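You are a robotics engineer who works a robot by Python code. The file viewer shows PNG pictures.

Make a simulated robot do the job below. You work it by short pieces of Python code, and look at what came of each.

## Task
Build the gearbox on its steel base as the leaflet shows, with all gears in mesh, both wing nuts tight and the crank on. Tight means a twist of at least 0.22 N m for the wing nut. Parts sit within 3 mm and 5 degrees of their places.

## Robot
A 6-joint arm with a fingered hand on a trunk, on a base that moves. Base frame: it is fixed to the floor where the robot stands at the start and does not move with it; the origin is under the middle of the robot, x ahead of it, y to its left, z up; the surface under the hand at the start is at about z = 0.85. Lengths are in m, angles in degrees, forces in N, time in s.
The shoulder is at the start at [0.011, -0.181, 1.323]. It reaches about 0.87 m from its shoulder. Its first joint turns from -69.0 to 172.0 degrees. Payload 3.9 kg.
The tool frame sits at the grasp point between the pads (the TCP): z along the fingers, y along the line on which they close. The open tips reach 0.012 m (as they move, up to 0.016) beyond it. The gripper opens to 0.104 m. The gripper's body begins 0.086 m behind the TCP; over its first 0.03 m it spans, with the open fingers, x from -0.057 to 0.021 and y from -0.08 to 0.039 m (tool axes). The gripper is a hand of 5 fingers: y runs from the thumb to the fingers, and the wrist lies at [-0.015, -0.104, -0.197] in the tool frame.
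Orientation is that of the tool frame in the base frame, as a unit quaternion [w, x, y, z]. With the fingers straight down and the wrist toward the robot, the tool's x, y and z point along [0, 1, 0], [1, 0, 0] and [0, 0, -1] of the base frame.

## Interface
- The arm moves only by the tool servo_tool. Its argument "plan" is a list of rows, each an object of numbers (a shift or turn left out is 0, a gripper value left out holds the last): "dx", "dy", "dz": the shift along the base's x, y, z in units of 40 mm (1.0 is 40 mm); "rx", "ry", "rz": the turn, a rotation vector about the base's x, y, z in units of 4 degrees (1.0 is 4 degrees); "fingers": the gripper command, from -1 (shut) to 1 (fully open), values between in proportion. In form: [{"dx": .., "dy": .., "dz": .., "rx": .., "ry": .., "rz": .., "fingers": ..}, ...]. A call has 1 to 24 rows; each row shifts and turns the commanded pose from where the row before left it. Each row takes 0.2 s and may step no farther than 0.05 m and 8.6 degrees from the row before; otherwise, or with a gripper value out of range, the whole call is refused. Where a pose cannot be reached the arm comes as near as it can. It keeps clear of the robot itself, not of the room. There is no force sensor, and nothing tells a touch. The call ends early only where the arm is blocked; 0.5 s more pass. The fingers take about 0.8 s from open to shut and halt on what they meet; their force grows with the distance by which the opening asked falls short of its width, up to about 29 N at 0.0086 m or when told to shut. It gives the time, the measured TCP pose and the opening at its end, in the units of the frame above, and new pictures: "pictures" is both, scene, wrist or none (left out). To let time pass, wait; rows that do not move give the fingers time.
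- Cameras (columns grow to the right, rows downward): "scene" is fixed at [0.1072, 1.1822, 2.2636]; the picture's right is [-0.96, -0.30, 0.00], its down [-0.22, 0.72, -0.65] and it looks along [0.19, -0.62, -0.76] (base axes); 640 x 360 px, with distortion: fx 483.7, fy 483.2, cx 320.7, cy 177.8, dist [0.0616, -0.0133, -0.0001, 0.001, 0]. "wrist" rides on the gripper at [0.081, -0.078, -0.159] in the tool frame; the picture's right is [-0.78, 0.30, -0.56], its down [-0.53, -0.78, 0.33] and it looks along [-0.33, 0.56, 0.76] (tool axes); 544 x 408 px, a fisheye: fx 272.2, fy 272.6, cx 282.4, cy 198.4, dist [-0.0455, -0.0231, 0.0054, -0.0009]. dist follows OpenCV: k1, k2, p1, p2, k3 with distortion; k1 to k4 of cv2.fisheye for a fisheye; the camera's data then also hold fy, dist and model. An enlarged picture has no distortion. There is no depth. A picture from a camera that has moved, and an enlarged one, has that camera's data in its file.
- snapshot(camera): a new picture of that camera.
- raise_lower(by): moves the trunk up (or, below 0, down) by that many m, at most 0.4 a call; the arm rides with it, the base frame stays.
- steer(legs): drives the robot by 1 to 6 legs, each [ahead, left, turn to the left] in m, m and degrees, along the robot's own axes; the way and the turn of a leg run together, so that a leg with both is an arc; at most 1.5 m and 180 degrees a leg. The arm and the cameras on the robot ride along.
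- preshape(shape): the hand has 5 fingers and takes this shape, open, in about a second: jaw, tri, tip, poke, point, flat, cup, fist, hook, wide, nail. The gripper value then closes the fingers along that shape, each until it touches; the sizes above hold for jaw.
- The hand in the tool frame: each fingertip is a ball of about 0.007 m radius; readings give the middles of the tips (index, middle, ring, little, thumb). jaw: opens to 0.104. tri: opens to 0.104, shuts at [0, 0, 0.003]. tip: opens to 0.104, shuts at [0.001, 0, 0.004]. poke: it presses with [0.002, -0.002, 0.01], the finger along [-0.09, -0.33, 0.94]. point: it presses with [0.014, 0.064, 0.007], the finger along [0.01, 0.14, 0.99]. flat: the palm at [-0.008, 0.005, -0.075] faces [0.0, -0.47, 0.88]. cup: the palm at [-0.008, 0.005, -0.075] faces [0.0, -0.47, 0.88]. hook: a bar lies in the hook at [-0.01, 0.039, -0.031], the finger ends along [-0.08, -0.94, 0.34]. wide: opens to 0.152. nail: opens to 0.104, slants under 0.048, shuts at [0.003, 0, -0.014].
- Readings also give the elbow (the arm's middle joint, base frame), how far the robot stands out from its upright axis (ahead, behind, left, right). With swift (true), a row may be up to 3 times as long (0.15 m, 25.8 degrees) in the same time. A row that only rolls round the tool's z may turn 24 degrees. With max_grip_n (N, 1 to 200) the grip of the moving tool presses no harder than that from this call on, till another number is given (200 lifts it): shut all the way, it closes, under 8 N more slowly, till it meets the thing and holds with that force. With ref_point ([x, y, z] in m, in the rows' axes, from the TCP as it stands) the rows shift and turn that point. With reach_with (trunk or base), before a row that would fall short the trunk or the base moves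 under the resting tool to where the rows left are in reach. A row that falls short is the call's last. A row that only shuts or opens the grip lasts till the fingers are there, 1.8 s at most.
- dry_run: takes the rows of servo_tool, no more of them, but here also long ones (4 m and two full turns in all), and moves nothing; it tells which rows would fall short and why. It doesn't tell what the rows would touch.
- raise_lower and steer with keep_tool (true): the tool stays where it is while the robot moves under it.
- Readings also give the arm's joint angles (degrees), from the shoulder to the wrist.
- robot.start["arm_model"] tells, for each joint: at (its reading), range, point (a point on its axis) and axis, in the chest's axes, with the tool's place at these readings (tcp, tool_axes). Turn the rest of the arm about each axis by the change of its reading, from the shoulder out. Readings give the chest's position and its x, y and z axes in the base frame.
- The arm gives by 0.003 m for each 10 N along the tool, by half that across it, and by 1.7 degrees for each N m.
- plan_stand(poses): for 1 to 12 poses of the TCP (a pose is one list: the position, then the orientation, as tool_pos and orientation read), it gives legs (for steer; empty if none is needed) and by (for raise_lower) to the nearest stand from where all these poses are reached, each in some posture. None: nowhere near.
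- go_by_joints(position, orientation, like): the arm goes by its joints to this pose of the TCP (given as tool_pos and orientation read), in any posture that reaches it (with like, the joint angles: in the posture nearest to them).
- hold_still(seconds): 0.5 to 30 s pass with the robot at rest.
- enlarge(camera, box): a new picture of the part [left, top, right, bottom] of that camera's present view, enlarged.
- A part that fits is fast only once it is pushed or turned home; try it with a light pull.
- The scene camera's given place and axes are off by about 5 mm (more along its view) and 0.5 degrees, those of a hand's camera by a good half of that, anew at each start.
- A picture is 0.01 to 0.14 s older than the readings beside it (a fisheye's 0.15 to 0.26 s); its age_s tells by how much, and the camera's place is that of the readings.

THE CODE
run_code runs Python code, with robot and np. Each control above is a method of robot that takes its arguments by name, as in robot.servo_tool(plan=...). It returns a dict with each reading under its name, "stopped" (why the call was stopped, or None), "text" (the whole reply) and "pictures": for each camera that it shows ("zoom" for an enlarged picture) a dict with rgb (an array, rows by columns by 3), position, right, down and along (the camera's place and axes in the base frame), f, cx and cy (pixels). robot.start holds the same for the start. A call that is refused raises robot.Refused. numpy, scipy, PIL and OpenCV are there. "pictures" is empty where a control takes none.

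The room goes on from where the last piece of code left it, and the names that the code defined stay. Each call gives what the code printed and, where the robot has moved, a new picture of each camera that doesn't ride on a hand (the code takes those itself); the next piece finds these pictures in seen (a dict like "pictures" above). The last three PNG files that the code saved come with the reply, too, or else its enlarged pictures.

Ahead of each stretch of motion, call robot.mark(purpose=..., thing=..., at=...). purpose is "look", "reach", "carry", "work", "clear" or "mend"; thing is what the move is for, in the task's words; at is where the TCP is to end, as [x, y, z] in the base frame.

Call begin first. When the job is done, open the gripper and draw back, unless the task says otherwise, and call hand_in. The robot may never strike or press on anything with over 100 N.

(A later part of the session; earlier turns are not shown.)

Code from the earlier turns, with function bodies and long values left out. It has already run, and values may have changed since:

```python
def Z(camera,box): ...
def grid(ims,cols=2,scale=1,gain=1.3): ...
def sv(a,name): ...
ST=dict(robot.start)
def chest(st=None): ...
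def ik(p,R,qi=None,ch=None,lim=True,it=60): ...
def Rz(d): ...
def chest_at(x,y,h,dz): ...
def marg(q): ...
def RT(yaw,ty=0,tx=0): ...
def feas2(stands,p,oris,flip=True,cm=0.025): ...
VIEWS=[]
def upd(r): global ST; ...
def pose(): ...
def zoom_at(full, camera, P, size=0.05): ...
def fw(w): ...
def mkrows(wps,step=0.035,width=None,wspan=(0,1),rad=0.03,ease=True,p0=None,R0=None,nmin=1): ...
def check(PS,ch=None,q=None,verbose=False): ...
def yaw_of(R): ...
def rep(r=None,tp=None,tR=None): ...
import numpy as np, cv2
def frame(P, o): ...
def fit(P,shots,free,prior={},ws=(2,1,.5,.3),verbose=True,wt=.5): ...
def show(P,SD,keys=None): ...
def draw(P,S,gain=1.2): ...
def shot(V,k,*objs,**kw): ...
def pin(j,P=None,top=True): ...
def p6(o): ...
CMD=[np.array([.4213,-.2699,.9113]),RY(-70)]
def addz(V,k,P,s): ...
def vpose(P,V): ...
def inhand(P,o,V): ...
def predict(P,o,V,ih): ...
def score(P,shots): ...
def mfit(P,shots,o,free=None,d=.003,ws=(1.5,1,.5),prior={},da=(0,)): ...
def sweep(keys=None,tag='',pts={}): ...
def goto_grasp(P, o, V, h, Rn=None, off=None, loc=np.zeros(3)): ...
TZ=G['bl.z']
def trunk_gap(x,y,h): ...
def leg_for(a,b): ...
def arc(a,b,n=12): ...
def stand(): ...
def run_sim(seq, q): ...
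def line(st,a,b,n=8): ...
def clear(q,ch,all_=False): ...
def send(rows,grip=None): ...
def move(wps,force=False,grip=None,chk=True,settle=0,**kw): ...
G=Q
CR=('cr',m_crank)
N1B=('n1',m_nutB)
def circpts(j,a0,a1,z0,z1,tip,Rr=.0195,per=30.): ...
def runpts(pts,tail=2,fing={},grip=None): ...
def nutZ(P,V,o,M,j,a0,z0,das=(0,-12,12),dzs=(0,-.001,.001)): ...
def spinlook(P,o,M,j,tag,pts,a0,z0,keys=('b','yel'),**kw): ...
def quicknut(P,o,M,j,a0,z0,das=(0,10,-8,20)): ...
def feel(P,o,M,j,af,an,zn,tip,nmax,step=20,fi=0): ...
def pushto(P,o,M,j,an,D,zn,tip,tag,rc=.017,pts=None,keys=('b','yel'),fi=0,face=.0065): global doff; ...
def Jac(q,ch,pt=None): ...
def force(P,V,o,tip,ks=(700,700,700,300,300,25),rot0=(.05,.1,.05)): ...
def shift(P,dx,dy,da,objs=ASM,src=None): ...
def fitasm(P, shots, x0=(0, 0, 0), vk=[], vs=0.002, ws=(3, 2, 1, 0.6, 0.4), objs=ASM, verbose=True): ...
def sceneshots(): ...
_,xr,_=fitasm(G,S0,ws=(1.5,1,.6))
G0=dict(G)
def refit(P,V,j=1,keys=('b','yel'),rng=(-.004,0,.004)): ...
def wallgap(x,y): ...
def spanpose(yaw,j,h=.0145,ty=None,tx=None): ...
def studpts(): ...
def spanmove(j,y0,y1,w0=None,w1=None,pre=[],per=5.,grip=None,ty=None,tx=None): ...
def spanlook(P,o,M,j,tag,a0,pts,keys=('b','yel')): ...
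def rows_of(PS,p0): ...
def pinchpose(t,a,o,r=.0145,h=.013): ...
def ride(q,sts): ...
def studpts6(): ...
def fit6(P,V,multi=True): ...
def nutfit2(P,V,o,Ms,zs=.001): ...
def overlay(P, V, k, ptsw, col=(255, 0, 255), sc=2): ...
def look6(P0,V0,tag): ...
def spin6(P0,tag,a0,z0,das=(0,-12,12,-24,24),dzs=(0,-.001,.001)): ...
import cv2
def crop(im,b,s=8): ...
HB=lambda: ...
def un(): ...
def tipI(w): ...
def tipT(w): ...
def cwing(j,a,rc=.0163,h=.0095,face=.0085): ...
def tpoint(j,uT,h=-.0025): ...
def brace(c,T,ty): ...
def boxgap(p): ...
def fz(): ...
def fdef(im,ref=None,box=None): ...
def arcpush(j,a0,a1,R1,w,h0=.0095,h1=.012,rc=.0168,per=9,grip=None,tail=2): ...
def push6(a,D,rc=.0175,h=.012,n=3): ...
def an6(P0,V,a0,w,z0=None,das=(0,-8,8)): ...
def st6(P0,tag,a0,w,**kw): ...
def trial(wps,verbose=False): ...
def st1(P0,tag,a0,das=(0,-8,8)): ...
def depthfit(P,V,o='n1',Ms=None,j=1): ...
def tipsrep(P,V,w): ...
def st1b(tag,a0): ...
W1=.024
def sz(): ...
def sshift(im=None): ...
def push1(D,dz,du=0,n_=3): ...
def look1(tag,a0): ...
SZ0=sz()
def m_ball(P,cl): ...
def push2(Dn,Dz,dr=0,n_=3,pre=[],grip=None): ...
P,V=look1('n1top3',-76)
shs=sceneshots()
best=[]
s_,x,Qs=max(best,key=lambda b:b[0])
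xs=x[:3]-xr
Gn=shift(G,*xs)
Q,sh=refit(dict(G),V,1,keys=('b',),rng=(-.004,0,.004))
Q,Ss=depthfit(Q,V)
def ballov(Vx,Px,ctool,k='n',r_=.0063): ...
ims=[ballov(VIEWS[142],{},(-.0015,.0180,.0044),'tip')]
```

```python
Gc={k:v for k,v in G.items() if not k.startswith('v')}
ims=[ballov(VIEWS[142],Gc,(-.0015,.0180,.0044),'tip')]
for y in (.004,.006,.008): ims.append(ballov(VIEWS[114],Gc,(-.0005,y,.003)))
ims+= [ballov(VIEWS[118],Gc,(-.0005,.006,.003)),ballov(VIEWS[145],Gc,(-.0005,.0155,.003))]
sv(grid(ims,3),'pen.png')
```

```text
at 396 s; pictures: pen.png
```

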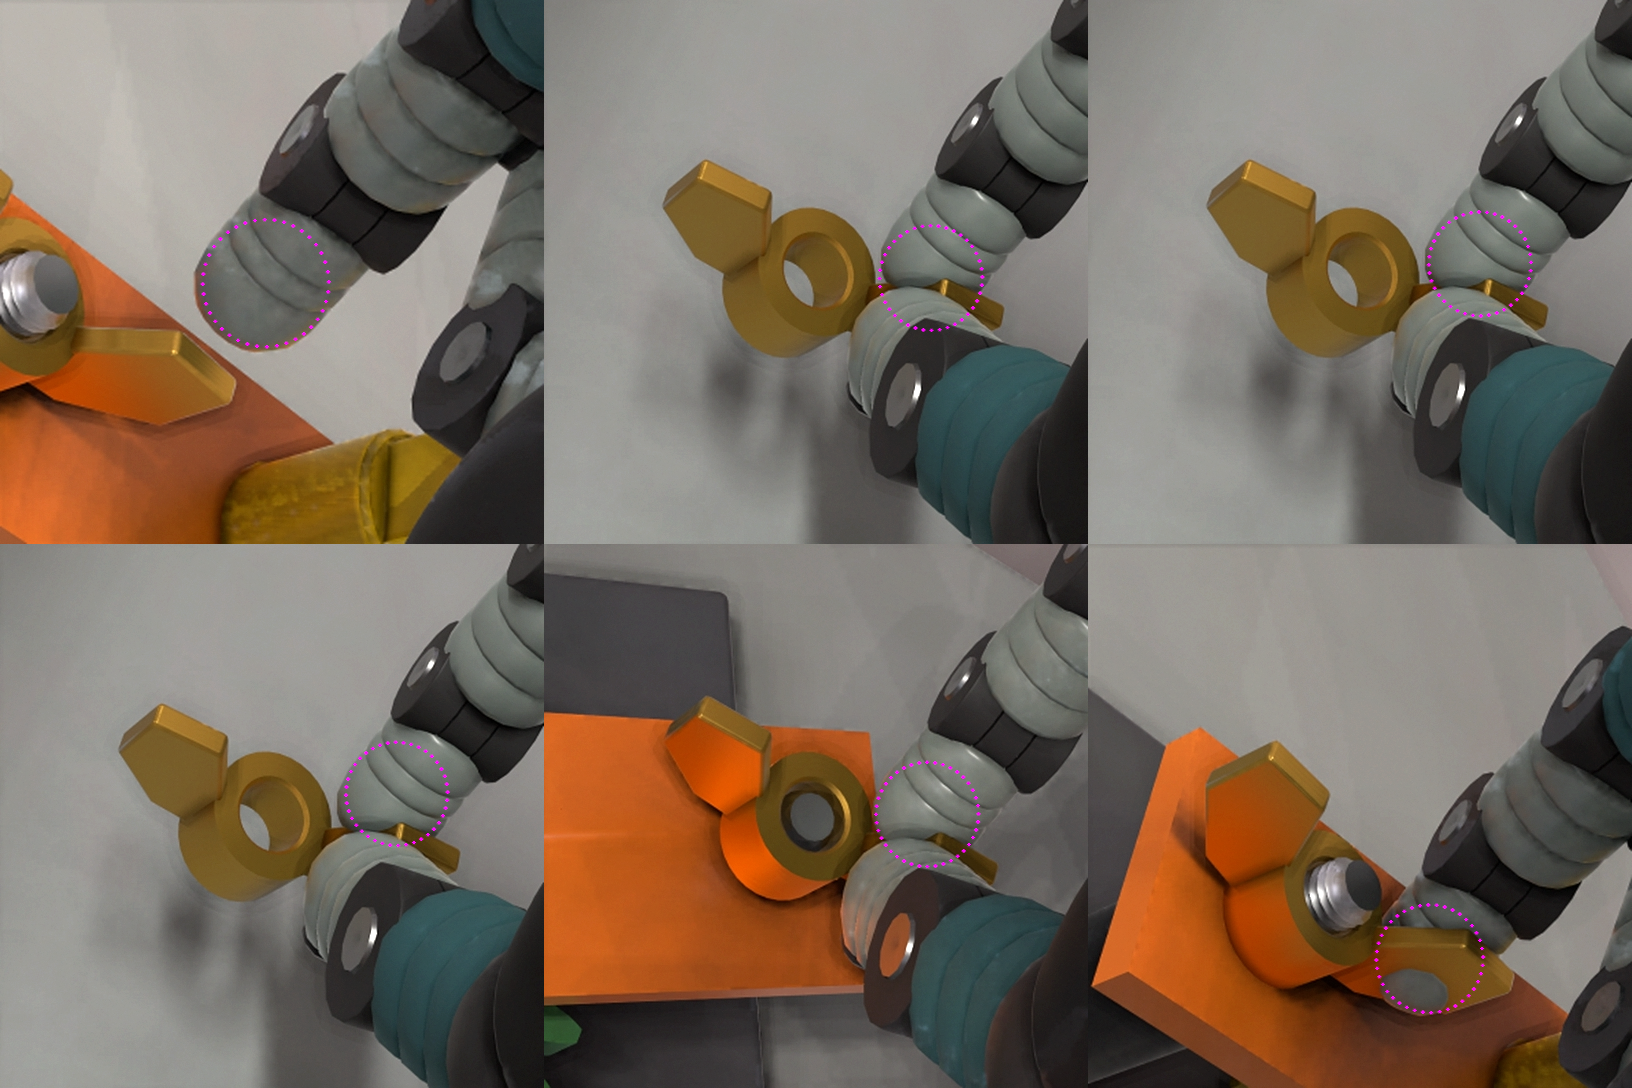

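```python
print({k:np.round(v,4) for k,v in G.items() if k.startswith('cr') or k.startswith('ys')})
tc,Rc=frame(G,'cr'); print(tc,np.degrees(G['cr.a']))
gp=tc+Rc@[.012,0,0]; gp[2]=TZ+.0135
pl=np.r_[pin(2)[:2],.939+.0135]+Rz(-61)@[.012,0,0]
S0=stand(); print(S0)
stands=[S0]+[(x,y,h,0) for x in (.03,.045) for y in (.19,.21,.24,.27) for h in (-5,0,5,10,15,20) if trunk_gap(x,y,h)>=.022]
tilts=[(ty,tx) for ty in (-16,-8,0,8) for tx in (-8,0,8,16)]
ok1,Q1,c1=feas2(stands,gp,[(-14,)+t for t in tilts],cm=.02); ok1b,_,_=feas2(stands,gp+[0,0,.05],[(-14,)+t for t in tilts],cm=.02)
ok2,Q2,c2=feas2(stands,pl,[(29,)+t for t in tilts],cm=.02); ok2b,_,_=feas2(stands,pl+[0,0,.03],[(29,)+t for t in tilts],cm=.02)
for i,s in enumerate(stands):
    a=ok1[i]&ok1b[i]&ok2[i]&ok2b[i]
    print(np.round(s,3),round(trunk_gap(*s[:3]),3),'pick',[tilts[j] for j in np.where(ok1[i]&ok1b[i])[0]],'both',a.sum())
```

```text
{'ys.x': np.float64(0.607), 'ys.y': np.float64(-0.0751), 'ys.z': np.float64(0.8652), 'ys.rx': np.float64(-0.0012), 'ys.ry': np.float64(0.0036), 'ys.a': np.float64(2.0783), 'cr.x': np.float64(0.2566), 'cr.y': np.float64(-0.0769), 'cr.z': np.float64(0.8493), 'cr.a': np.float64(-1.8134)}
[ 0.2566 -0.0769  0.8493] -103.90228229985924
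(0.0558, 0.2086, 20.7, 0.0)
[ 0.056  0.209 20.7    0.   ] 0.013 pick [] both 0
[ 0.03  0.19 -5.    0.  ] 0.06 pick [(0, 16)] both 1
[0.03 0.19 0.   0.  ] 0.054 pick [(8, -8)] both 1
[0.03 0.19 5.   0.  ] 0.048 pick [] both 0
[ 0.03  0.19 10.    0.  ] 0.043 pick [] both 0
[ 0.03  0.19 15.    0.  ] 0.04 pick [] both 0
[ 0.03  0.19 20.    0.  ] 0.038 pick [] both 0
[ 0.03  0.21 -5.    0.  ] 0.062 pick [(0, 16), (8, -8), (8, 0), (8, 16)] both 4
[0.03 0.21 0.   0.  ] 0.056 pick [(0, -8)] both 1
[0.03 0.21 5.   0.  ] 0.05 pick [] both 0
[ 0.03  0.21 10.    0.  ] 0.045 pick [(-8, -8)] both 1
[ 0.03  0.21 15.    0.  ] 0.042 pick [] both 0
[ 0.03  0.21 20.    0.  ] 0.04 pick [] both 0
[ 0.03  0.24 -5.    0.  ] 0.065 pick [(-8, -8), (-8, 0), (-8, 8), (-8, 16), (0, -8), (0, 0), (0, 8), (0, 16)] both 8
[0.03 0.24 0.   0.  ] 0.058 pick [(-16, 8), (-16, 16), (-8, -8), (-8, 0), (-8, 16)] both 5
[0.03 0.24 5.   0.  ] 0.052 pick [(-16, -8), (-16, 0), (-16, 16)] both 3
[ 0.03  0.24 10.    0.  ] 0.048 pick [(-16, -8)] both 1
[ 0.03  0.24 15.    0.  ] 0.044 pick [] both 0
[ 0.03  0.24 20.    0.  ] 0.042 pick [] both 0
[ 0.03  0.27 -5.    0.  ] 0.067 pick [(-16, -8), (-16, 0), (-16, 8), (-16, 16), (-8, -8), (-8, 0), (-8, 8), (-8, 16)] both 8
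[0.03 0.27 0.   0.  ] 0.061 pick [(-16, -8), (-16, 0), (-16, 8), (-16, 16)] both 4
[0.03 0.27 5.   0.  ] 0.055 pick [(-16, 0)] both 1
[ 0.03  0.27 10.    0.  ] 0.05 pick [] both 0
[ 0.03  0.27 15.    0.  ] 0.047 pick [] both 0
[ 0.03  0.27 20.    0.  ] 0.045 pick [] both 0
[ 0.045  0.19  -5.     0.   ] 0.045 pick [] both 0
[0.045 0.19  0.    0.   ] 0.039 pick [(8, -8)] both 1
[0.045 0.19  5.    0.   ] 0.033 pick [] both 0
[ 0.045  0.19  10.     0.   ] 0.028 pick [] both 0
[ 0.045  0.19  15.     0.   ] 0.025 pick [] both 0
[ 0.045  0.19  20.     0.   ] 0.023 pick [] both 0
[ 0.045  0.21  -5.     0.   ] 0.047 pick [(8, -8)] both 1
[0.045 0.21  0.    0.   ] 0.041 pick [(0, -8)] both 1
[0.045 0.21  5.    0.   ] 0.035 pick [] both 0
[ 0.045  0.21  10.     0.   ] 0.03 pick [] both 0
[ 0.045  0.21  15.     0.   ] 0.027 pick [] both 0
[ 0.045  0.21  20.     0.   ] 0.025 pick [] both 0
[ 0.045  0.24  -5.     0.   ] 0.05 pick [(-8, -8), (-8, 16), (0, -8), (0, 0)] both 4
[0.045 0.24  0.    0.   ] 0.043 pick [(-16, 16), (-8, -8)] both 2
[0.045 0.24  5.    0.   ] 0.037 pick [(-16, -8)] both 1
[ 0.045  0.24  10.     0.   ] 0.033 pick [] both 0
[ 0.045  0.24  15.     0.   ] 0.029 pick [] both 0
[ 0.045  0.24  20.     0.   ] 0.027 pick [] both 0
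[ 0.045  0.27  -5.     0.   ] 0.052 pick [(-16, -8), (-16, 0), (-16, 8), (-16, 16), (-8, -8), (-8, 0), (-8, 8), (-8, 16)] both 8
[0.045 0.27  0.    0.   ] 0.046 pick [(-16, -8), (-16, 0), (-16, 8), (-16, 16)] both 4
[0.045 0.27  5.    0.   ] 0.04 pick [] both 0
[ 0.045  0.27  10.     0.   ] 0.035 pick [] both 0
[ 0.045  0.27  15.     0.   ] 0.032 pick [] both 0
[ 0.045  0.27  20.     0.   ] 0.03 pick [] both 0
at 396 s; pictures: none, as the robot has not moved
```

```python
res=[]
for x in (0,.015,.03):
  for y in (.24,.26,.28):
    for h in (-15,-10,-5,0):
      s=(x,y,h,0); ch=chest_at(*s)
      for t in [(-6,0)]:
        o=[]; q=np.array([-20,20,0,125,20,-70,40.])
        for p,yaw in [(gp+[0,0,.06],-14),(gp,-14),(np.array([.43,-.09,.98]),7),(pl+[0,0,.025],29),(pl,29)]:
            q,e=ik(p,RT(yaw,*t),q,ch); o.append((e,marg(q),clear(q,ch),q.copy()))
        if max(a[0] for a in o)<1e-3: res.append((round(min(a[1] for a in o)),s,min(a[2] for a in o),round(trunk_gap(x,y,h),3),np.round(o[0][3]),np.round(o[1][3]),np.round(o[-1][3])))
res.sort(key=lambda r:-r[0])
for r_ in res[:20]: print(r_)
```

```text
(11, (0, 0.28, -15, 0), (0.124, 'table:fore'), 0.085, array([-18.,  18.,   0., 133.,   6., -78.,   9.]), array([-20.,  14.,   0., 123.,   4., -67.,   6.]), array([ 57.,   2.,   0.,  40.,  25., -68., -51.]))
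(10, (0, 0.26, -15, 0), (0.122, 'table:fore'), 0.084, array([-17.,  10.,   0., 134.,   2., -80.,   4.]), array([-20.,   8.,   0., 124.,   0., -68.,   2.]), array([ 54.,   1.,   0.,  45.,  23., -69., -49.]))
(9, (0, 0.24, -15, 0), (0.121, 'table:fore'), 0.082, array([-16.,   2.,   0., 135.,  -3., -81.,  -2.]), array([-20.,   2.,   0., 125.,  -3., -68.,  -2.]), array([ 52.,  -1.,   0.,  49.,  21., -70., -47.]))
(9, (0, 0.28, -10, 0), (0.128, 'leaf:cam'), 0.091, array([-27.,  30.,   0., 135.,   7., -72.,  24.]), array([-26.,  22.,   0., 125.,   3., -63.,  17.]), array([ 51.,   8.,   0.,  51.,  28., -72., -47.]))
(9, (0.015, 0.28, -15, 0), (0.122, 'table:fore'), 0.07, array([-21.,  21.,   0., 135.,   7., -76.,  12.]), array([-23.,  16.,   0., 125.,   4., -65.,   7.]), array([ 52.,   3.,   0.,  50.,  25., -72., -49.]))
(8, (0, 0.26, -10, 0), (0.12, 'table:fore'), 0.09, array([-24.,  21.,   0., 136.,   3., -76.,  17.]), array([-26.,  15.,   0., 126.,   0., -65.,  13.]), array([ 49.,   6.,   0.,  55.,  26., -73., -45.]))
(8, (0, 0.28, -5, 0), (0.125, 'wall:elbow'), 0.098, array([-40.,  48.,   0., 136.,   4., -63.,  49.]), array([-34.,  30.,   0., 126.,   1., -58.,  32.]), array([ 45.,  14.,   0.,  60.,  31., -74., -44.]))
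(8, (0.015, 0.26, -15, 0), (0.119, 'table:fore'), 0.069, array([-20.,  13.,   0., 136.,   3., -78.,   6.]), array([-23.,   9.,   0., 126.,   1., -67.,   4.]), array([ 50.,   1.,   0.,  53.,  23., -73., -47.]))
(8, (0.03, 0.28, -15, 0), (0.119, 'table:fore'), 0.055, array([-26.,  25.,   0., 136.,   8., -73.,  16.]), array([-26.,  18.,   0., 127.,   4., -63.,  10.]), array([ 48.,   4.,   0.,  57.,  25., -75., -48.]))
(7, (0, 0.24, -10, 0), (0.116, 'table:fore'), 0.088, array([-23.,  11.,   0., 137.,  -1., -78.,  10.]), array([-25.,   8.,   0., 127.,  -3., -66.,   8.]), array([ 47.,   4.,   0.,  58.,  23., -73., -44.]))
(7, (0.015, 0.24, -15, 0), (0.118, 'table:fore'), 0.067, array([-20.,   4.,   0., 137.,  -2., -80.,  -1.]), array([-23.,   3.,   0., 127.,  -3., -67.,  -1.]), array([ 48.,  -1.,   0.,  56.,  21., -74., -46.]))
(7, (0.015, 0.28, -10, 0), (0.128, 'leaf:cam'), 0.076, array([-31.,  34.,   0., 137.,   7., -69.,  29.]), array([-30.,  24.,   0., 127.,   3., -61.,  20.]), array([ 47.,   9.,   0.,  58.,  28., -75., -46.]))
(7, (0.015, 0.28, -5, 0), (0.083, 'wall:elbow'), 0.083, array([-50.,  61.,   0., 137.,  -2., -57.,  66.]), array([-38.,  33.,   0., 128.,  -0., -56.,  35.]), array([ 41.,  15.,   0.,  66.,  32., -76., -42.]))
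(6, (0, 0.26, -5, 0), (0.128, 'leaf:cam'), 0.096, array([-34.,  34.,   0., 138.,   2., -70.,  35.]), array([-33.,  23.,   0., 128.,  -1., -61.,  26.]), array([ 44.,  12.,   0.,  63.,  29., -75., -42.]))
(6, (0, 0.26, 0, 0), (0.049, 'wall:elbow'), 0.09, array([-55.,  63.,   0., 138.,  -7., -60.,  76.]), array([-41.,  32.,   0., 129.,  -5., -57.,  41.]), array([ 38.,  19.,   0.,  69.,  33., -75., -37.]))
(6, (0.015, 0.26, -10, 0), (0.118, 'table:fore'), 0.075, array([-28.,  24.,   0., 138.,   3., -74.,  20.]), array([-29.,  17.,   0., 128.,   0., -63.,  15.]), array([ 45.,   7.,   0.,  61.,  26., -75., -44.]))
(6, (0.03, 0.26, -15, 0), (0.117, 'table:fore'), 0.054, array([-24.,  15.,   0., 138.,   4., -77.,   8.]), array([-26.,  11.,   0., 128.,   1., -65.,   5.]), array([ 46.,   1.,   0.,  60.,  23., -76., -46.]))
(6, (0.03, 0.28, -10, 0), (0.128, 'leaf:cam'), 0.061, array([-37.,  40.,   0., 138.,   5., -65.,  35.]), array([-34.,  26.,   0., 128.,   2., -59.,  23.]), array([ 43.,  10.,   0.,  65.,  29., -77., -44.]))
(5, (0, 0.24, -5, 0), (0.128, 'leaf:wrist'), 0.095, array([-31.,  22.,   0., 139.,  -1., -74.,  24.]), array([-31.,  15.,   0., 129.,  -4., -63.,  20.]), array([ 42.,  10.,   0.,  65.,  27., -75., -40.]))
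(5, (0.015, 0.24, -10, 0), (0.114, 'table:fore'), 0.073, array([-26.,  13.,   0., 139.,  -1., -77.,  12.]), array([-28.,  10.,   0., 129.,  -3., -65.,  10.]), array([ 44.,   5.,   0.,  64.,  24., -76., -42.]))
at 396 s; pictures: none, as the robot has not moved
```

```python
T3=(0.0,0.26,-10,0); S0=stand(); sts=arc(S0,T3,12); qn=np.array(ST['joint angles'],float)
for hp,ho in [((.48,0.0,.965),(18,-8,-2)),((.47,.01,.965),(18,-6,0)),((.49,-.01,.965),(18,-8,-2)),((.48,.02,.96),(18,-6,0)),((.50,.0,.965),(18,-6,0))]:
    q,e=ik(np.array(hp),RT(*ho),qn,chest()); w,ps,tg=ride(q,sts)
    r2=run_sim(line(T3,ps[-1],(gp+[0,0,.04],RT(-14,-6,0)),6),q)
    print(hp,ho,np.round(q),round(e,4),w,ps[-1][0],round(yaw_of(ps[-1][1])),round(tg,3),r2)
```

```text
(0.48, 0.0, 0.965) (18, -8, -2) [-43.  73.   0. 137.   6. -57.  66.] 0.0055 (0.008, 'wall:elbow') [ 0.2614 -0.1344  0.9656] -12 0.013 {'err': np.float64(0.0621), 'marg': 0, 'clr': (0.02, 'wall:elbow'), 'q6': 52, 'q4': 99, 'gap': 0.09, 'q': array([-66., 116.,   0., 130., -16., -56., 128.])}
(0.47, 0.01, 0.965) (18, -6, 0) [-37.  63.   0. 139.  13. -63.  54.] 0.0 (0.023, 'wall:elbow') [ 0.2563 -0.1254  0.967 ] -13 0.013 {'err': np.float64(0.0), 'marg': 5, 'clr': (0.063, 'wall:elbow'), 'q6': 63, 'q4': 99, 'gap': 0.09, 'q': array([-25.,  18.,   0., 133.,   2., -72.,  15.])}
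(0.49, -0.01, 0.965) (18, -8, -2) [-44.  77.   0. 135.   9. -52.  67.] 0.0262 (0.006, 'wall:elbow') [ 0.2673 -0.1309  0.9614] -10 0.013 {'err': np.float64(0.0621), 'marg': 0, 'clr': (0.02, 'wall:elbow'), 'q6': 49, 'q4': 99, 'gap': 0.09, 'q': array([-66., 116.,   0., 130., -16., -56., 128.])}
(0.48, 0.02, 0.96) (18, -6, 0) [-24.  43.   0. 138.  14. -74.  33.] 0.0 (0.059, 'leaf:hand') [ 0.27  -0.122  0.962] -13 0.013 {'err': np.float64(0.0), 'marg': 6, 'clr': (0.134, 'wall:elbow'), 'q6': 72, 'q4': 99, 'gap': 0.09, 'q': array([-25.,  18.,   0., 133.,   2., -72.,  15.])}
(0.5, 0.0, 0.965) (18, -6, 0) [-32.  64.   0. 135.  18. -62.  50.] 0.0 (0.026, 'wall:elbow') [ 0.2769 -0.1494  0.9671] -13 0.013 {'err': np.float64(0.0), 'marg': 9, 'clr': (0.061, 'wall:elbow'), 'q6': 62, 'q4': 99, 'gap': 0.09, 'q': array([-25.,  18.,   0., 133.,   2., -72.,  15.])}
at 396 s; pictures: none, as the robot has not moved
```

```python
u,n=un(); p0,R0_=CMD[0].copy(),CMD[1].copy()
PSa=[(p0-n*.004+[0,0,.004],R0_),(p0-n*.0075+[0,0,.009],R0_),(p0-n*.008+[0,0,.020],R0_),(p0-n*.006+[0,0,.036],RT(19,-11,-8))]
HP3=(np.array([.485,.02,.96]),RT(18,-6,0))
rb,PSb=mkrows([(np.array([.555,-.025,.967]),RT(18,-9,-4)),HP3],p0=PSa[-1][0],R0=PSa[-1][1],step=.03)
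assert check(PSa+PSb); rows=rows_of(PSa,CMD); rows[0]['fingers']=fw(.032); rows[1]['fingers']=fw(.042)
robot.mark(purpose='clear',thing='wing nut 1',at=[float(x) for x in HP3[0]])
r,ok=send(rows+rb)
if ok: CMD[:]=PSb[-1]
rep(r,*CMD); print(ST['joint angles'])
V=sweep(tag='after_n1',pts=studpts()); print(V['z'].keys())
sv(V['full']['rgb'],'an1.png')
sc4=robot.snapshot(camera='scene')['pictures']['scene']; sv(zoom_at(sc4,'scene',[0.62,-0.10,0.91],0.16)['rgb'],'an2.png')
```

```text
check: err 0.0000 margin 7 maxstep 8 (0.043, 'wall:elbow') [-23.  42.   0. 137.  15. -74.  32.]
t=398.8 p=[0.4861 0.019  0.96  ] yaw=18.26 z_axis=[ 0.0366 -0.1028 -0.994 ] w=0.041 err_mm=[ 1.1 -1.   0. ] err_deg=[-0.21 -0.22  0.26]
[-22.6, 41.2, 0.0, 137.2, 14.5, -75.4, 30.4]
dict_keys(['label', 'b', 'yel', 'st', 'n'])
at 399 s; pictures: scene, an1.png, an2.png
```

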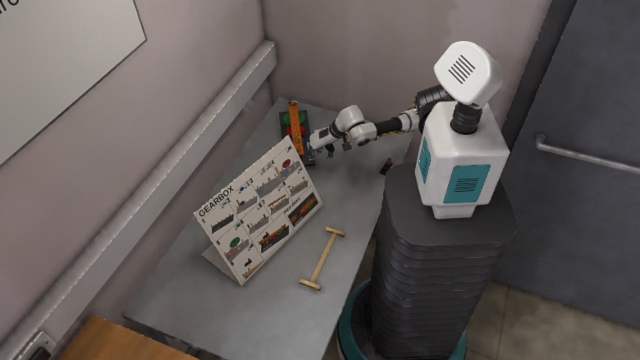

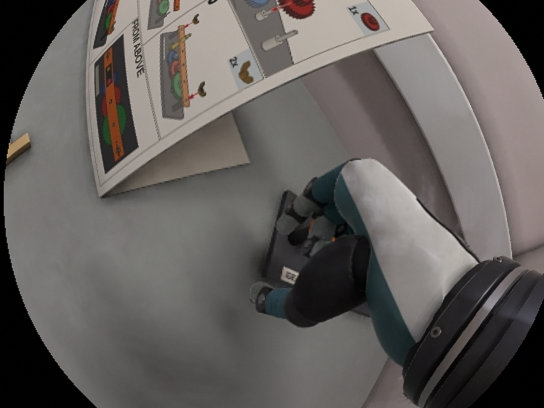

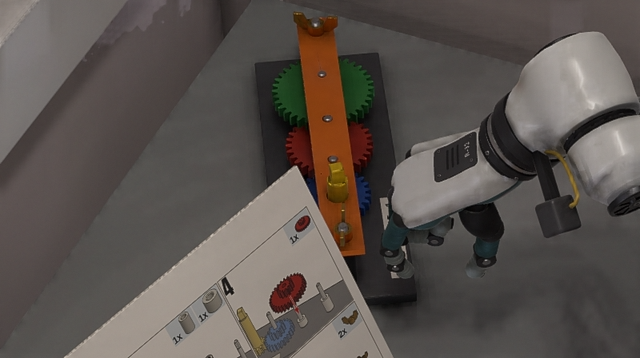

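```python
sv(Z('wrist',[70,40,170,180])['rgb'],'lf1.png')
sv(Z('scene',[232,190,326,285])['rgb'],'lf2.png')
sv(zoom_at(sc4,'scene',pin(2)*[1,1,0]+[-.008,.02,.935],0.045)['rgb'],'sq1.png')
```

```text
at 399 s; pictures: lf1.png, lf2.png, sq1.png
```

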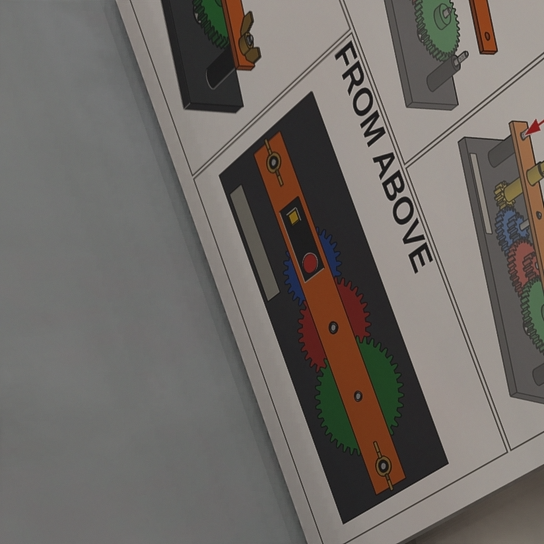

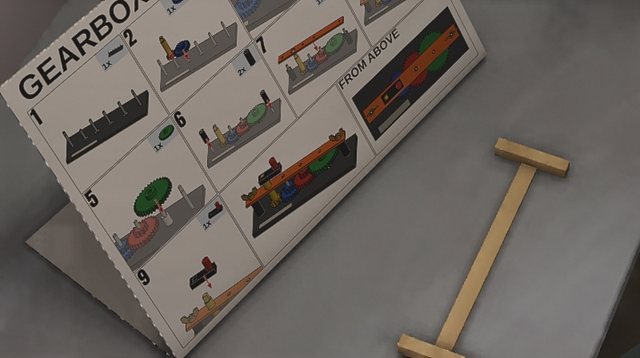

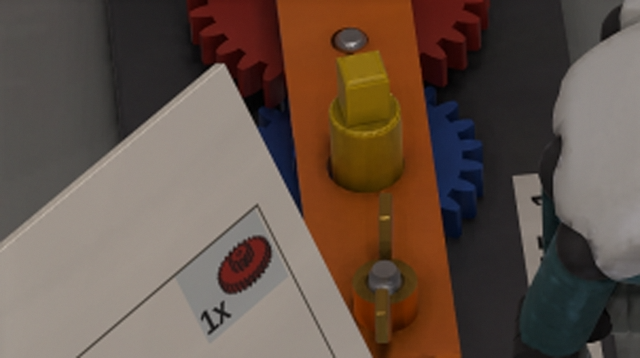

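```python
S0=stand(); leg=leg_for(S0,T3); print(leg, ride(np.array(ST['joint angles'],float),arc(S0,T3,12))[0],[round(trunk_gap(*s[:3]),3) for s in arc(S0,T3,8)])
robot.mark(purpose='reach',thing='crank',at=[float(x) for x in gp])
r=upd(robot.steer(legs=[leg])); print(r['stopped'],stand()); CMD[:]=pose(); rep(r)
if not r['stopped']:
    r=upd(robot.preshape(shape='tri')); rep(r); print(ST['fingertips'],ST['joint angles'])
    V=sweep(tag='crpre',pts={'c':(tc+Rc@[.02,0,.01],.05)}); P=dict(G)
    sv(grid([V['full']['rgb'],draw(P,shot(V,'c',CR))],2),'cr1.png')
```

```text
[-0.05147756563887438, 0.057068406340723125, -30.7] (0.056, 'leaf:hand') [0.013, 0.025, 0.037, 0.05, 0.063, 0.077, 0.089, 0.09]
None (-0.0012, 0.2621, -9.5, 0.0)
t=401.2 p=[ 0.2719 -0.121   0.9605] yaw=-12.20 z_axis=[-0.0226 -0.1055 -0.9942] w=0.041
t=402.1 p=[ 0.2722 -0.1214  0.9601] yaw=-12.20 z_axis=[-0.0226 -0.1055 -0.9942] w=0.1
[[0.0077, 0.0582, 0.002], [-0.0097, 0.0551, 0.0042], [-0.025, -0.0076, -0.0548], [-0.0354, -0.0079, -0.0616], [-0.0003, -0.0593, 0.0018]] [-22.7, 41.1, 0.0, 137.4, 14.5, -75.6, 30.4]
at 402 s; pictures: scene, cr1.png
```

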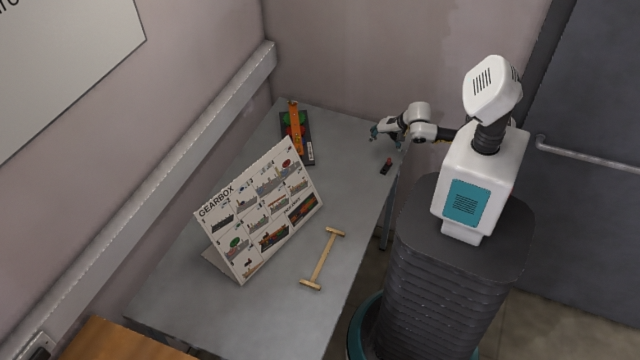

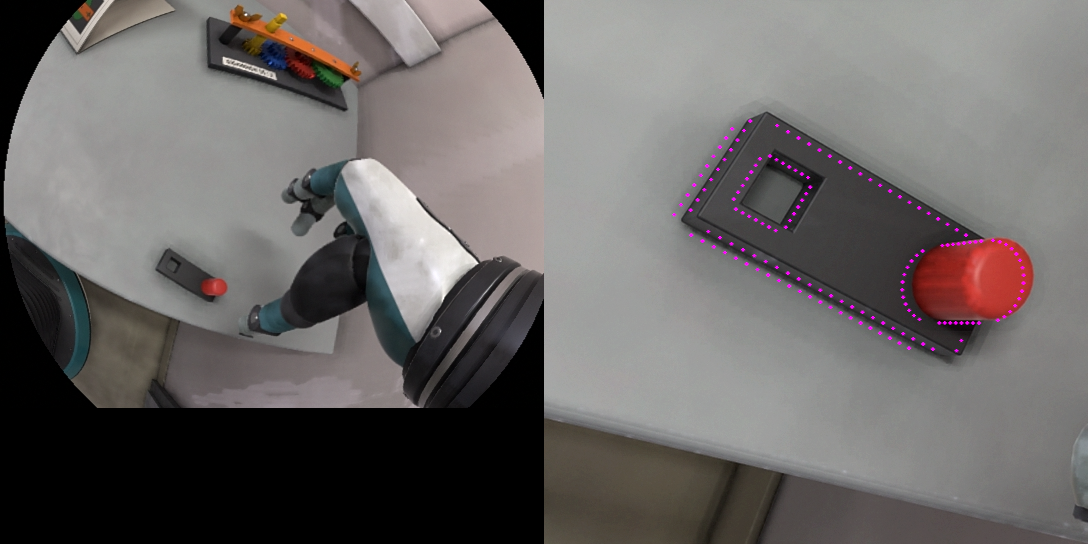

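```python
S=shot(V,'c',CR); P=dict(G); P['cr.rx']=P['cr.ry']=0
P,SD=mfit(P,[S],'cr',free=['cr.x','cr.y','cr.a'],d=.003,ws=(3,2,1,.5)); show(P,SD); score(P,[S])
P2_,SD=fit(P,[S],['cr.x','cr.y','cr.z','cr.a'],{'cr.z':(TZ,.003)},ws=(1,.6,.4)); show(P2_,SD); print((vpose(P,V)[0]-CMD[0])*1e3)
print({k:round(v,4) for k,v in G.items() if k[0] in 'ck' and '.' not in k})
addz(V,'gb',pin(3)+[0,.01,-.02],.09)
sv(grid([draw(P,S),V['z']['gb']['rgb']],2),'cr2.png')
```

```text
score 76
cr.x=257.52(0.09) cr.y=-78.74(0.07) cr.a=-103.92(0.18)
fit: 107/0.43
cr.x=257.36(0.12) cr.y=-78.44(0.21) cr.z=850.38(0.61) cr.a=-103.83(0.17)
[ 0.3669 -0.7884  0.2815]
{'cx0': np.float64(-0.0117), 'cx1': np.float64(0.0519), 'cw': np.float64(0.0118), 'ch_': np.float64(0.0128), 'cq': np.float64(0.0059), 'ck': np.float64(0.041), 'ckr': np.float64(0.0079), 'ckh': np.float64(0.0377)}
at 402 s; pictures: cr2.png
```

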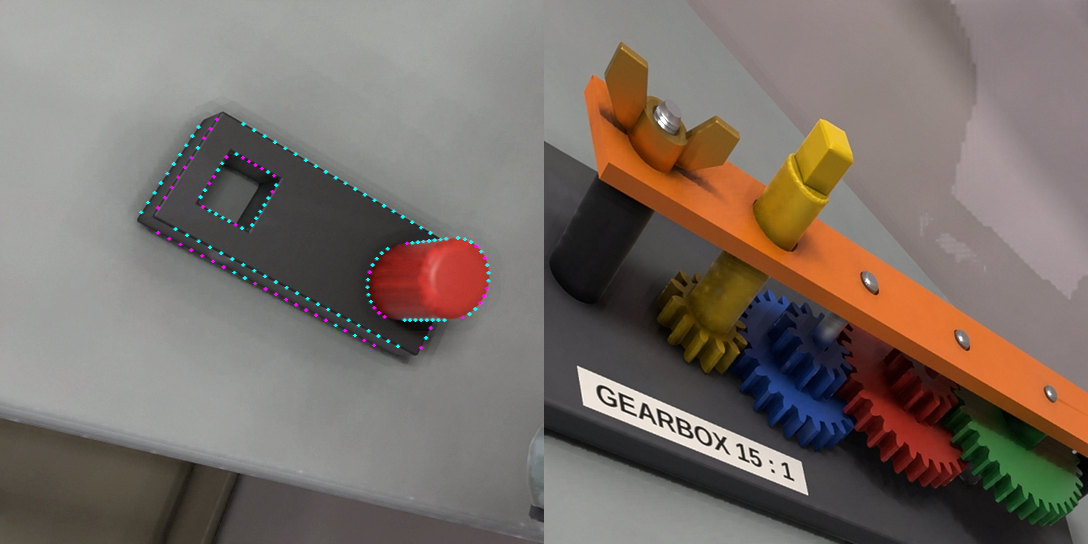

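```python
Pg,Vg=dict(P),V; RC=RT(-13.9,-4,-2); LOC=np.array([.0085,0,0])
pg,Rg=goto_grasp(P,'cr',V,.0131,Rn=RC,loc=LOC); print(pg)
r=move([(pg+[.002,-.004,.05],Rg),(pg+[0,0,.026],Rg)],width=.044,step=.025,settle=2)
V=sweep(tag='crpre2',pts={'c':(frame(P,'cr')[0]+frame(P,'cr')[1]@[.02,0,.012],.045)}); S=shot(V,'c',CR); Q=dict(P)
Q,SD=mfit(Q,[S],'cr',free=['cr.x','cr.y','cr.z','cr.a'],d=.002,ws=(2,1,.5),prior={'cr.z':(TZ,.002)}); show(Q,SD); P=Q
print('true-cmd',(vpose(P,V)[0]-CMD[0])*1e3,'in tool',inhand(P,'cr',V)[0]*1e3,ST['fingertips'])
sv(grid([draw(P,S),V['full']['rgb']],2),'cr3.png')
```

```text
[ 0.2565 -0.0852  0.8621]
check: err 0.0000 margin 7 maxstep 8 (0.135, 'wall:elbow') [-26.  19.   0. 130.   3. -66.  17.]
t=404.7 p=[ 0.2591 -0.0869  0.8853] yaw=-13.58 z_axis=[ 0.0162 -0.0788 -0.9968] w=0.0428 err_mm=[ 2.6 -1.7 -2.8] err_deg=[-0.08 -0.02  0.25]
score 84
cr.x=258.66(0.20) cr.y=-77.91(0.31) cr.z=847.03(0.54) cr.a=-103.86(0.19)
true-cmd [ 2.6987 -0.3474 -3.5721] in tool [ 9.9363 -3.6672 36.762 ] [[0.0095, 0.0289, 0.0037], [-0.0085, 0.0294, 0.0046], [-0.025, -0.0076, -0.0548], [-0.0354, -0.0079, -0.0616], [0.0004, -0.0297, 0.0024]]
at 405 s; pictures: scene, cr3.png
```

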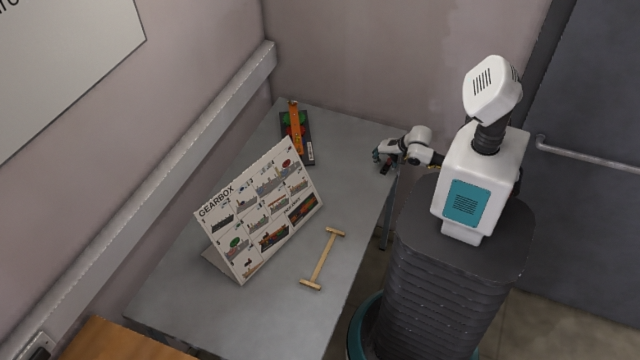

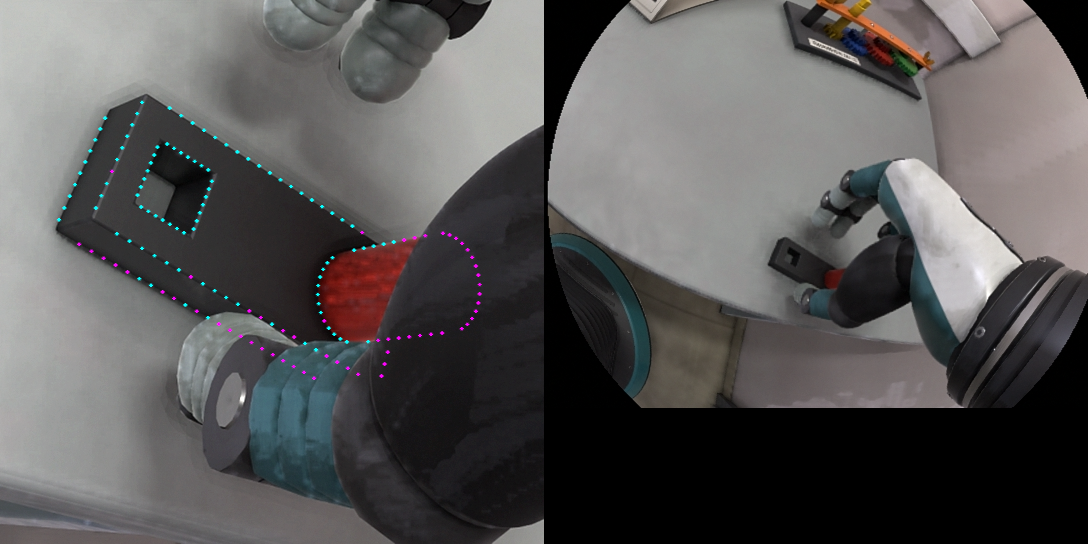

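```python
Pg,Vg=dict(P),V
pg,Rg=goto_grasp(P,'cr',V,.0133,Rn=None,loc=LOC); print((pg-CMD[0])*1e3)
rows,PS=mkrows([(np.r_[pg[:2],CMD[0][2]-.010],CMD[1]),(pg,CMD[1])],p0=CMD[0],R0=CMD[1],step=.008,rad=.004,width=.034,wspan=(.5,1)); assert check(PS)
r,ok=send(rows+[{'dz':0}]*2)
if ok: CMD[:]=PS[-1]
rep(r,*CMD)
def crlook(P0,V0,tag,held=True,extra={}):
    ih=inhand(P0,'cr',V0); p,R=pose(); pts={'c':(p+R@[0,0,.004],.04)}; pts.update(extra); V=sweep(tag=tag,pts=pts); Q=dict(P0)
    if held: predict(Q,'cr',V,ih)
    S=shot(V,'c',CR); Q,SD=mfit(Q,[S],'cr',free=p6('cr') if held else ['cr.x','cr.y','cr.z','cr.a'],d=.0015,ws=(2,1,.5),prior={'cr.z':(Q['cr.z'],.003),'cr.rx':(Q['cr.rx'],.06),'cr.ry':(Q['cr.ry'],.06)}); show(Q,SD)
    t,R_=inhand(Q,'cr',V); print('in tool',np.round(t*1e3,2),'axis',np.round(np.degrees(R_[:2,2]),2),'dir',round(np.degrees(np.arctan(R_[1,0]/R_[0,0])),1),ST['width'],ST['fingertips']); return Q,V,S
P,V,S=crlook(Pg,Vg,'crat',held=False); sv(grid([draw(P,S),S['p']['rgb']],2),'cr4.png')
```

```text
[ -1.1959   0.4324 -24.1959]
check: err 0.0000 margin 14 maxstep 1 (0.221, 'wall:hand') [-27.  17.   0. 126.   2. -62.  15.]
t=406.6 p=[ 0.2594 -0.0871  0.863 ] yaw=-13.65 z_axis=[ 0.0206 -0.0778 -0.9968] w=0.0334 err_mm=[ 4.1 -2.3 -0.9] err_deg=[-0.02 -0.27  0.19]
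score 57
cr.x=258.97(0.27) cr.y=-79.40(0.44) cr.z=848.37(0.72) cr.a=-104.38(0.30)
in tool [ 7.52 -2.83 14.08] axis [-4.04  2.02] dir 0.8 0.0334 [[0.0094, 0.0241, 0.0026], [-0.0091, 0.0241, 0.0036], [-0.025, -0.0076, -0.0548], [-0.0362, -0.0083, -0.0606], [0.0, -0.0229, 0.0029]]
at 407 s; pictures: scene, cr4.png
```

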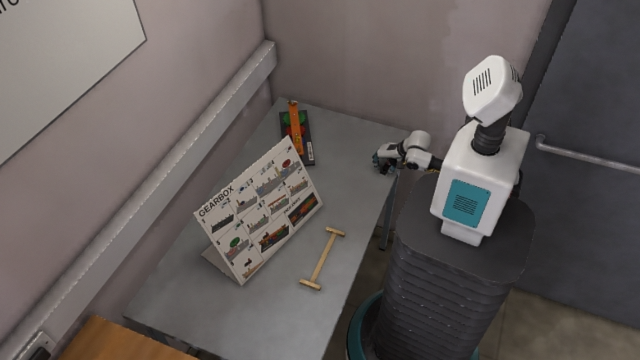

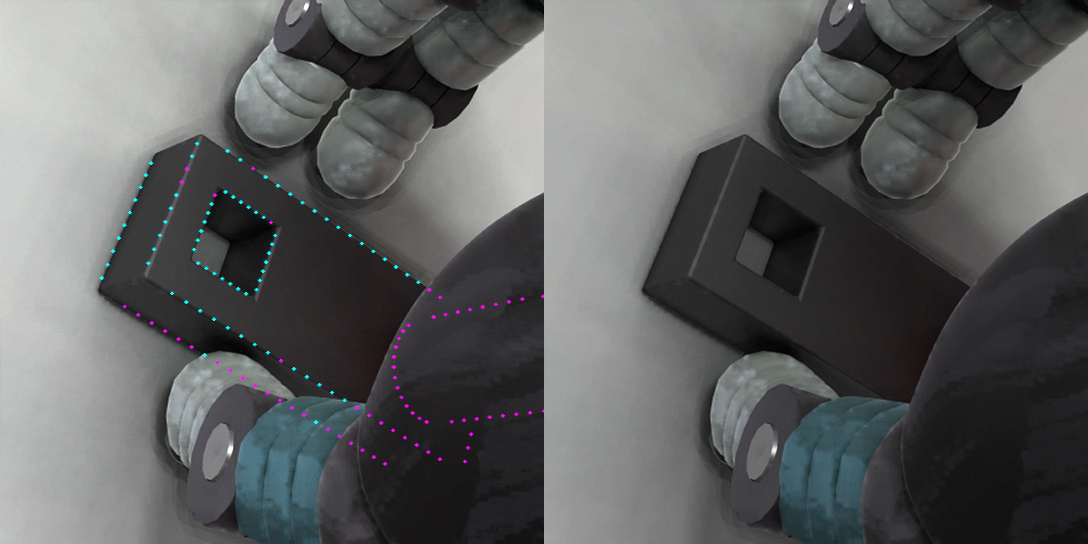

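```python
Pg,Vg=dict(P),V
r,ok=send([{'fingers':fw(.028)},{'fingers':-1},{'dz':0},{'dz':0}],grip=12); rep(r,*CMD)
P,V,S=crlook(Pg,Vg,'crgrip'); sv(grid([draw(P,S),S['p']['rgb']],2),'cr5.png')
```

```text
t=407.8 p=[ 0.2572 -0.0856  0.8623] yaw=-13.74 z_axis=[ 0.0177 -0.0776 -0.9968] w=0.0248 err_mm=[ 1.9 -0.8 -1.6] err_deg=[-0.   -0.11  0.09]
score 58
cr.x=261.22(0.49) cr.y=-79.88(0.57) cr.z=849.03(0.92) cr.a=-105.92(0.43) cr.rx=0.12(0.52) cr.ry=0.49(0.79)
in tool [ 7.8   1.51 13.05] axis [-4.05  2.5 ] dir 2.3 0.0248 [[0.0068, 0.019, 0.0038], [-0.0088, 0.0186, 0.0028], [-0.0252, -0.0069, -0.0629], [-0.0357, -0.0066, -0.0685], [0.0004, -0.014, 0.0017]]
at 408 s; pictures: scene, cr5.png
```

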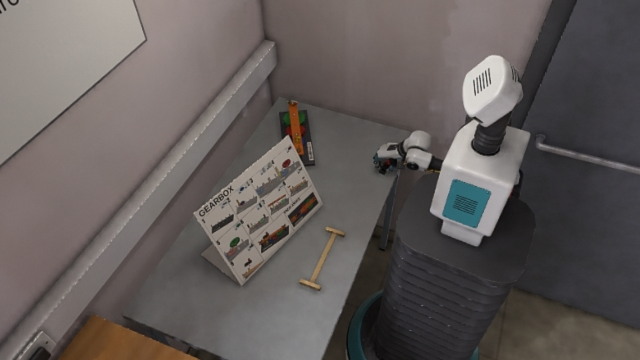

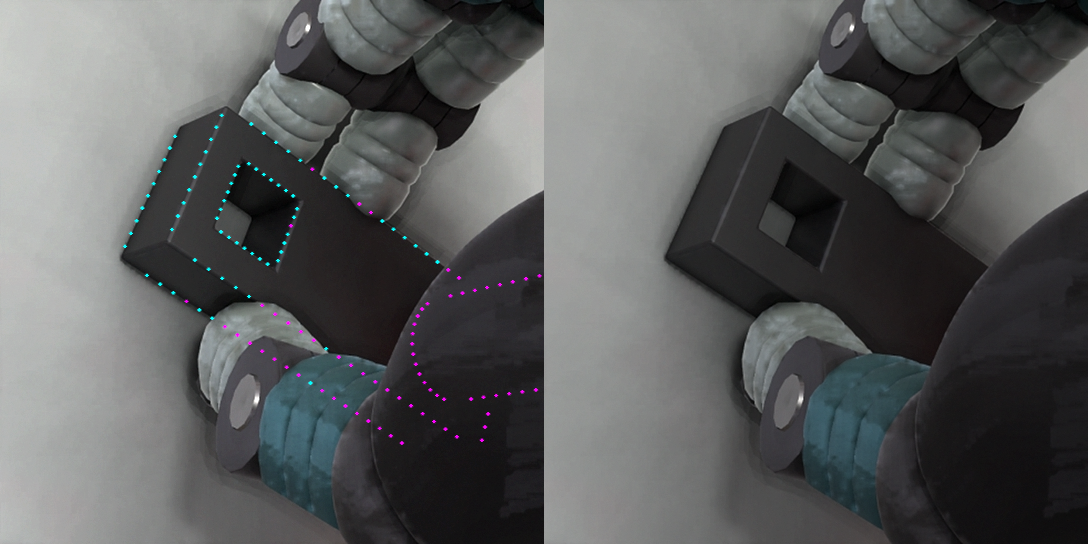

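```python
Pg,Vg=dict(P),V
robot.mark(purpose='carry',thing='crank',at=[float(x) for x in pl])
r=runpts([CMD[0]+[0,0,.003],CMD[0]+[.002,0,.009],CMD[0]+[.010,.001,.015],CMD[0]+[.022,.002,.019]],tail=1)
P,V,S=crlook(Pg,Vg,'crlift'); sv(grid([draw(P,S),S['p']['rgb']],2),'cr6.png')
```

```text
check: err 0.0000 margin 16 maxstep 3 (0.131, 'table:wrist') [-21.  15.   0. 128.   2. -68.  13.]
t=409.2 p=[ 0.28   -0.0839  0.8806] yaw=-13.74 z_axis=[ 0.0177 -0.0776 -0.9968] w=0.024 err_mm=[ 2.7 -1.1 -2.3] err_deg=[-0.   -0.11  0.09]
score 57
cr.x=283.01(0.39) cr.y=-77.87(0.54) cr.z=865.75(0.79) cr.a=-104.84(0.39) cr.rx=2.62(0.53) cr.ry=-0.85(0.69)
in tool [ 7.45  1.87 14.31] axis [-6.85  1.69] dir 1.5 0.024 [[0.0068, 0.019, 0.0038], [-0.0087, 0.0177, 0.0033], [-0.0253, -0.0051, -0.0648], [-0.0373, -0.0066, -0.0697], [0.0001, -0.016, 0.0023]]
at 409 s; pictures: scene, cr6.png
```

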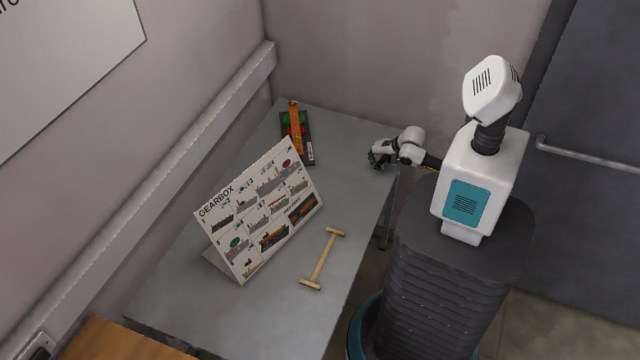

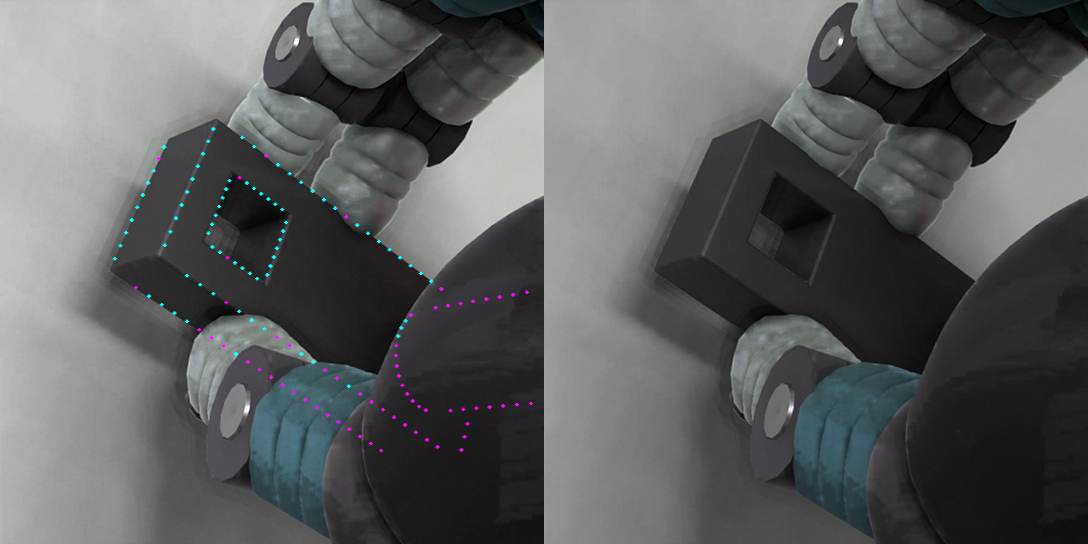

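```python
Pg,Vg=dict(P),V; CB=[235,205,345,315]
A=Z('wrist',CB)['rgb']; r=upd(robot.hold_still(seconds=1.0)); B_=Z('wrist',CB)['rgb']
g=lambda a:cv2.GaussianBlur(cv2.cvtColor(a,cv2.COLOR_RGB2GRAY).astype(np.float32),(0,0),1.5)
fl=cv2.calcOpticalFlowFarneback(g(A).astype(np.uint8),g(B_).astype(np.uint8),None,.5,3,41,5,7,1.5,0)
sv(grid([A,B_,np.clip(128+4*(g(B_)-g(A)),0,255).astype(np.uint8)[...,None].repeat(3,2)],3,gain=1),'creep.png')
P,V,S=crlook(Pg,Vg,'crlift2')
```

```text
score 56
cr.x=283.02(0.39) cr.y=-78.13(0.54) cr.z=865.20(0.78) cr.a=-104.67(0.35) cr.rx=2.80(0.49) cr.ry=-1.30(0.73)
in tool [ 7.29  2.19 14.79] axis [-7.11  1.31] dir 1.3 0.024 [[0.0068, 0.019, 0.0038], [-0.0087, 0.0177, 0.0033], [-0.0253, -0.0051, -0.0648], [-0.0373, -0.0066, -0.0697], [0.0001, -0.016, 0.0023]]
at 410 s; pictures: scene, creep.png
```

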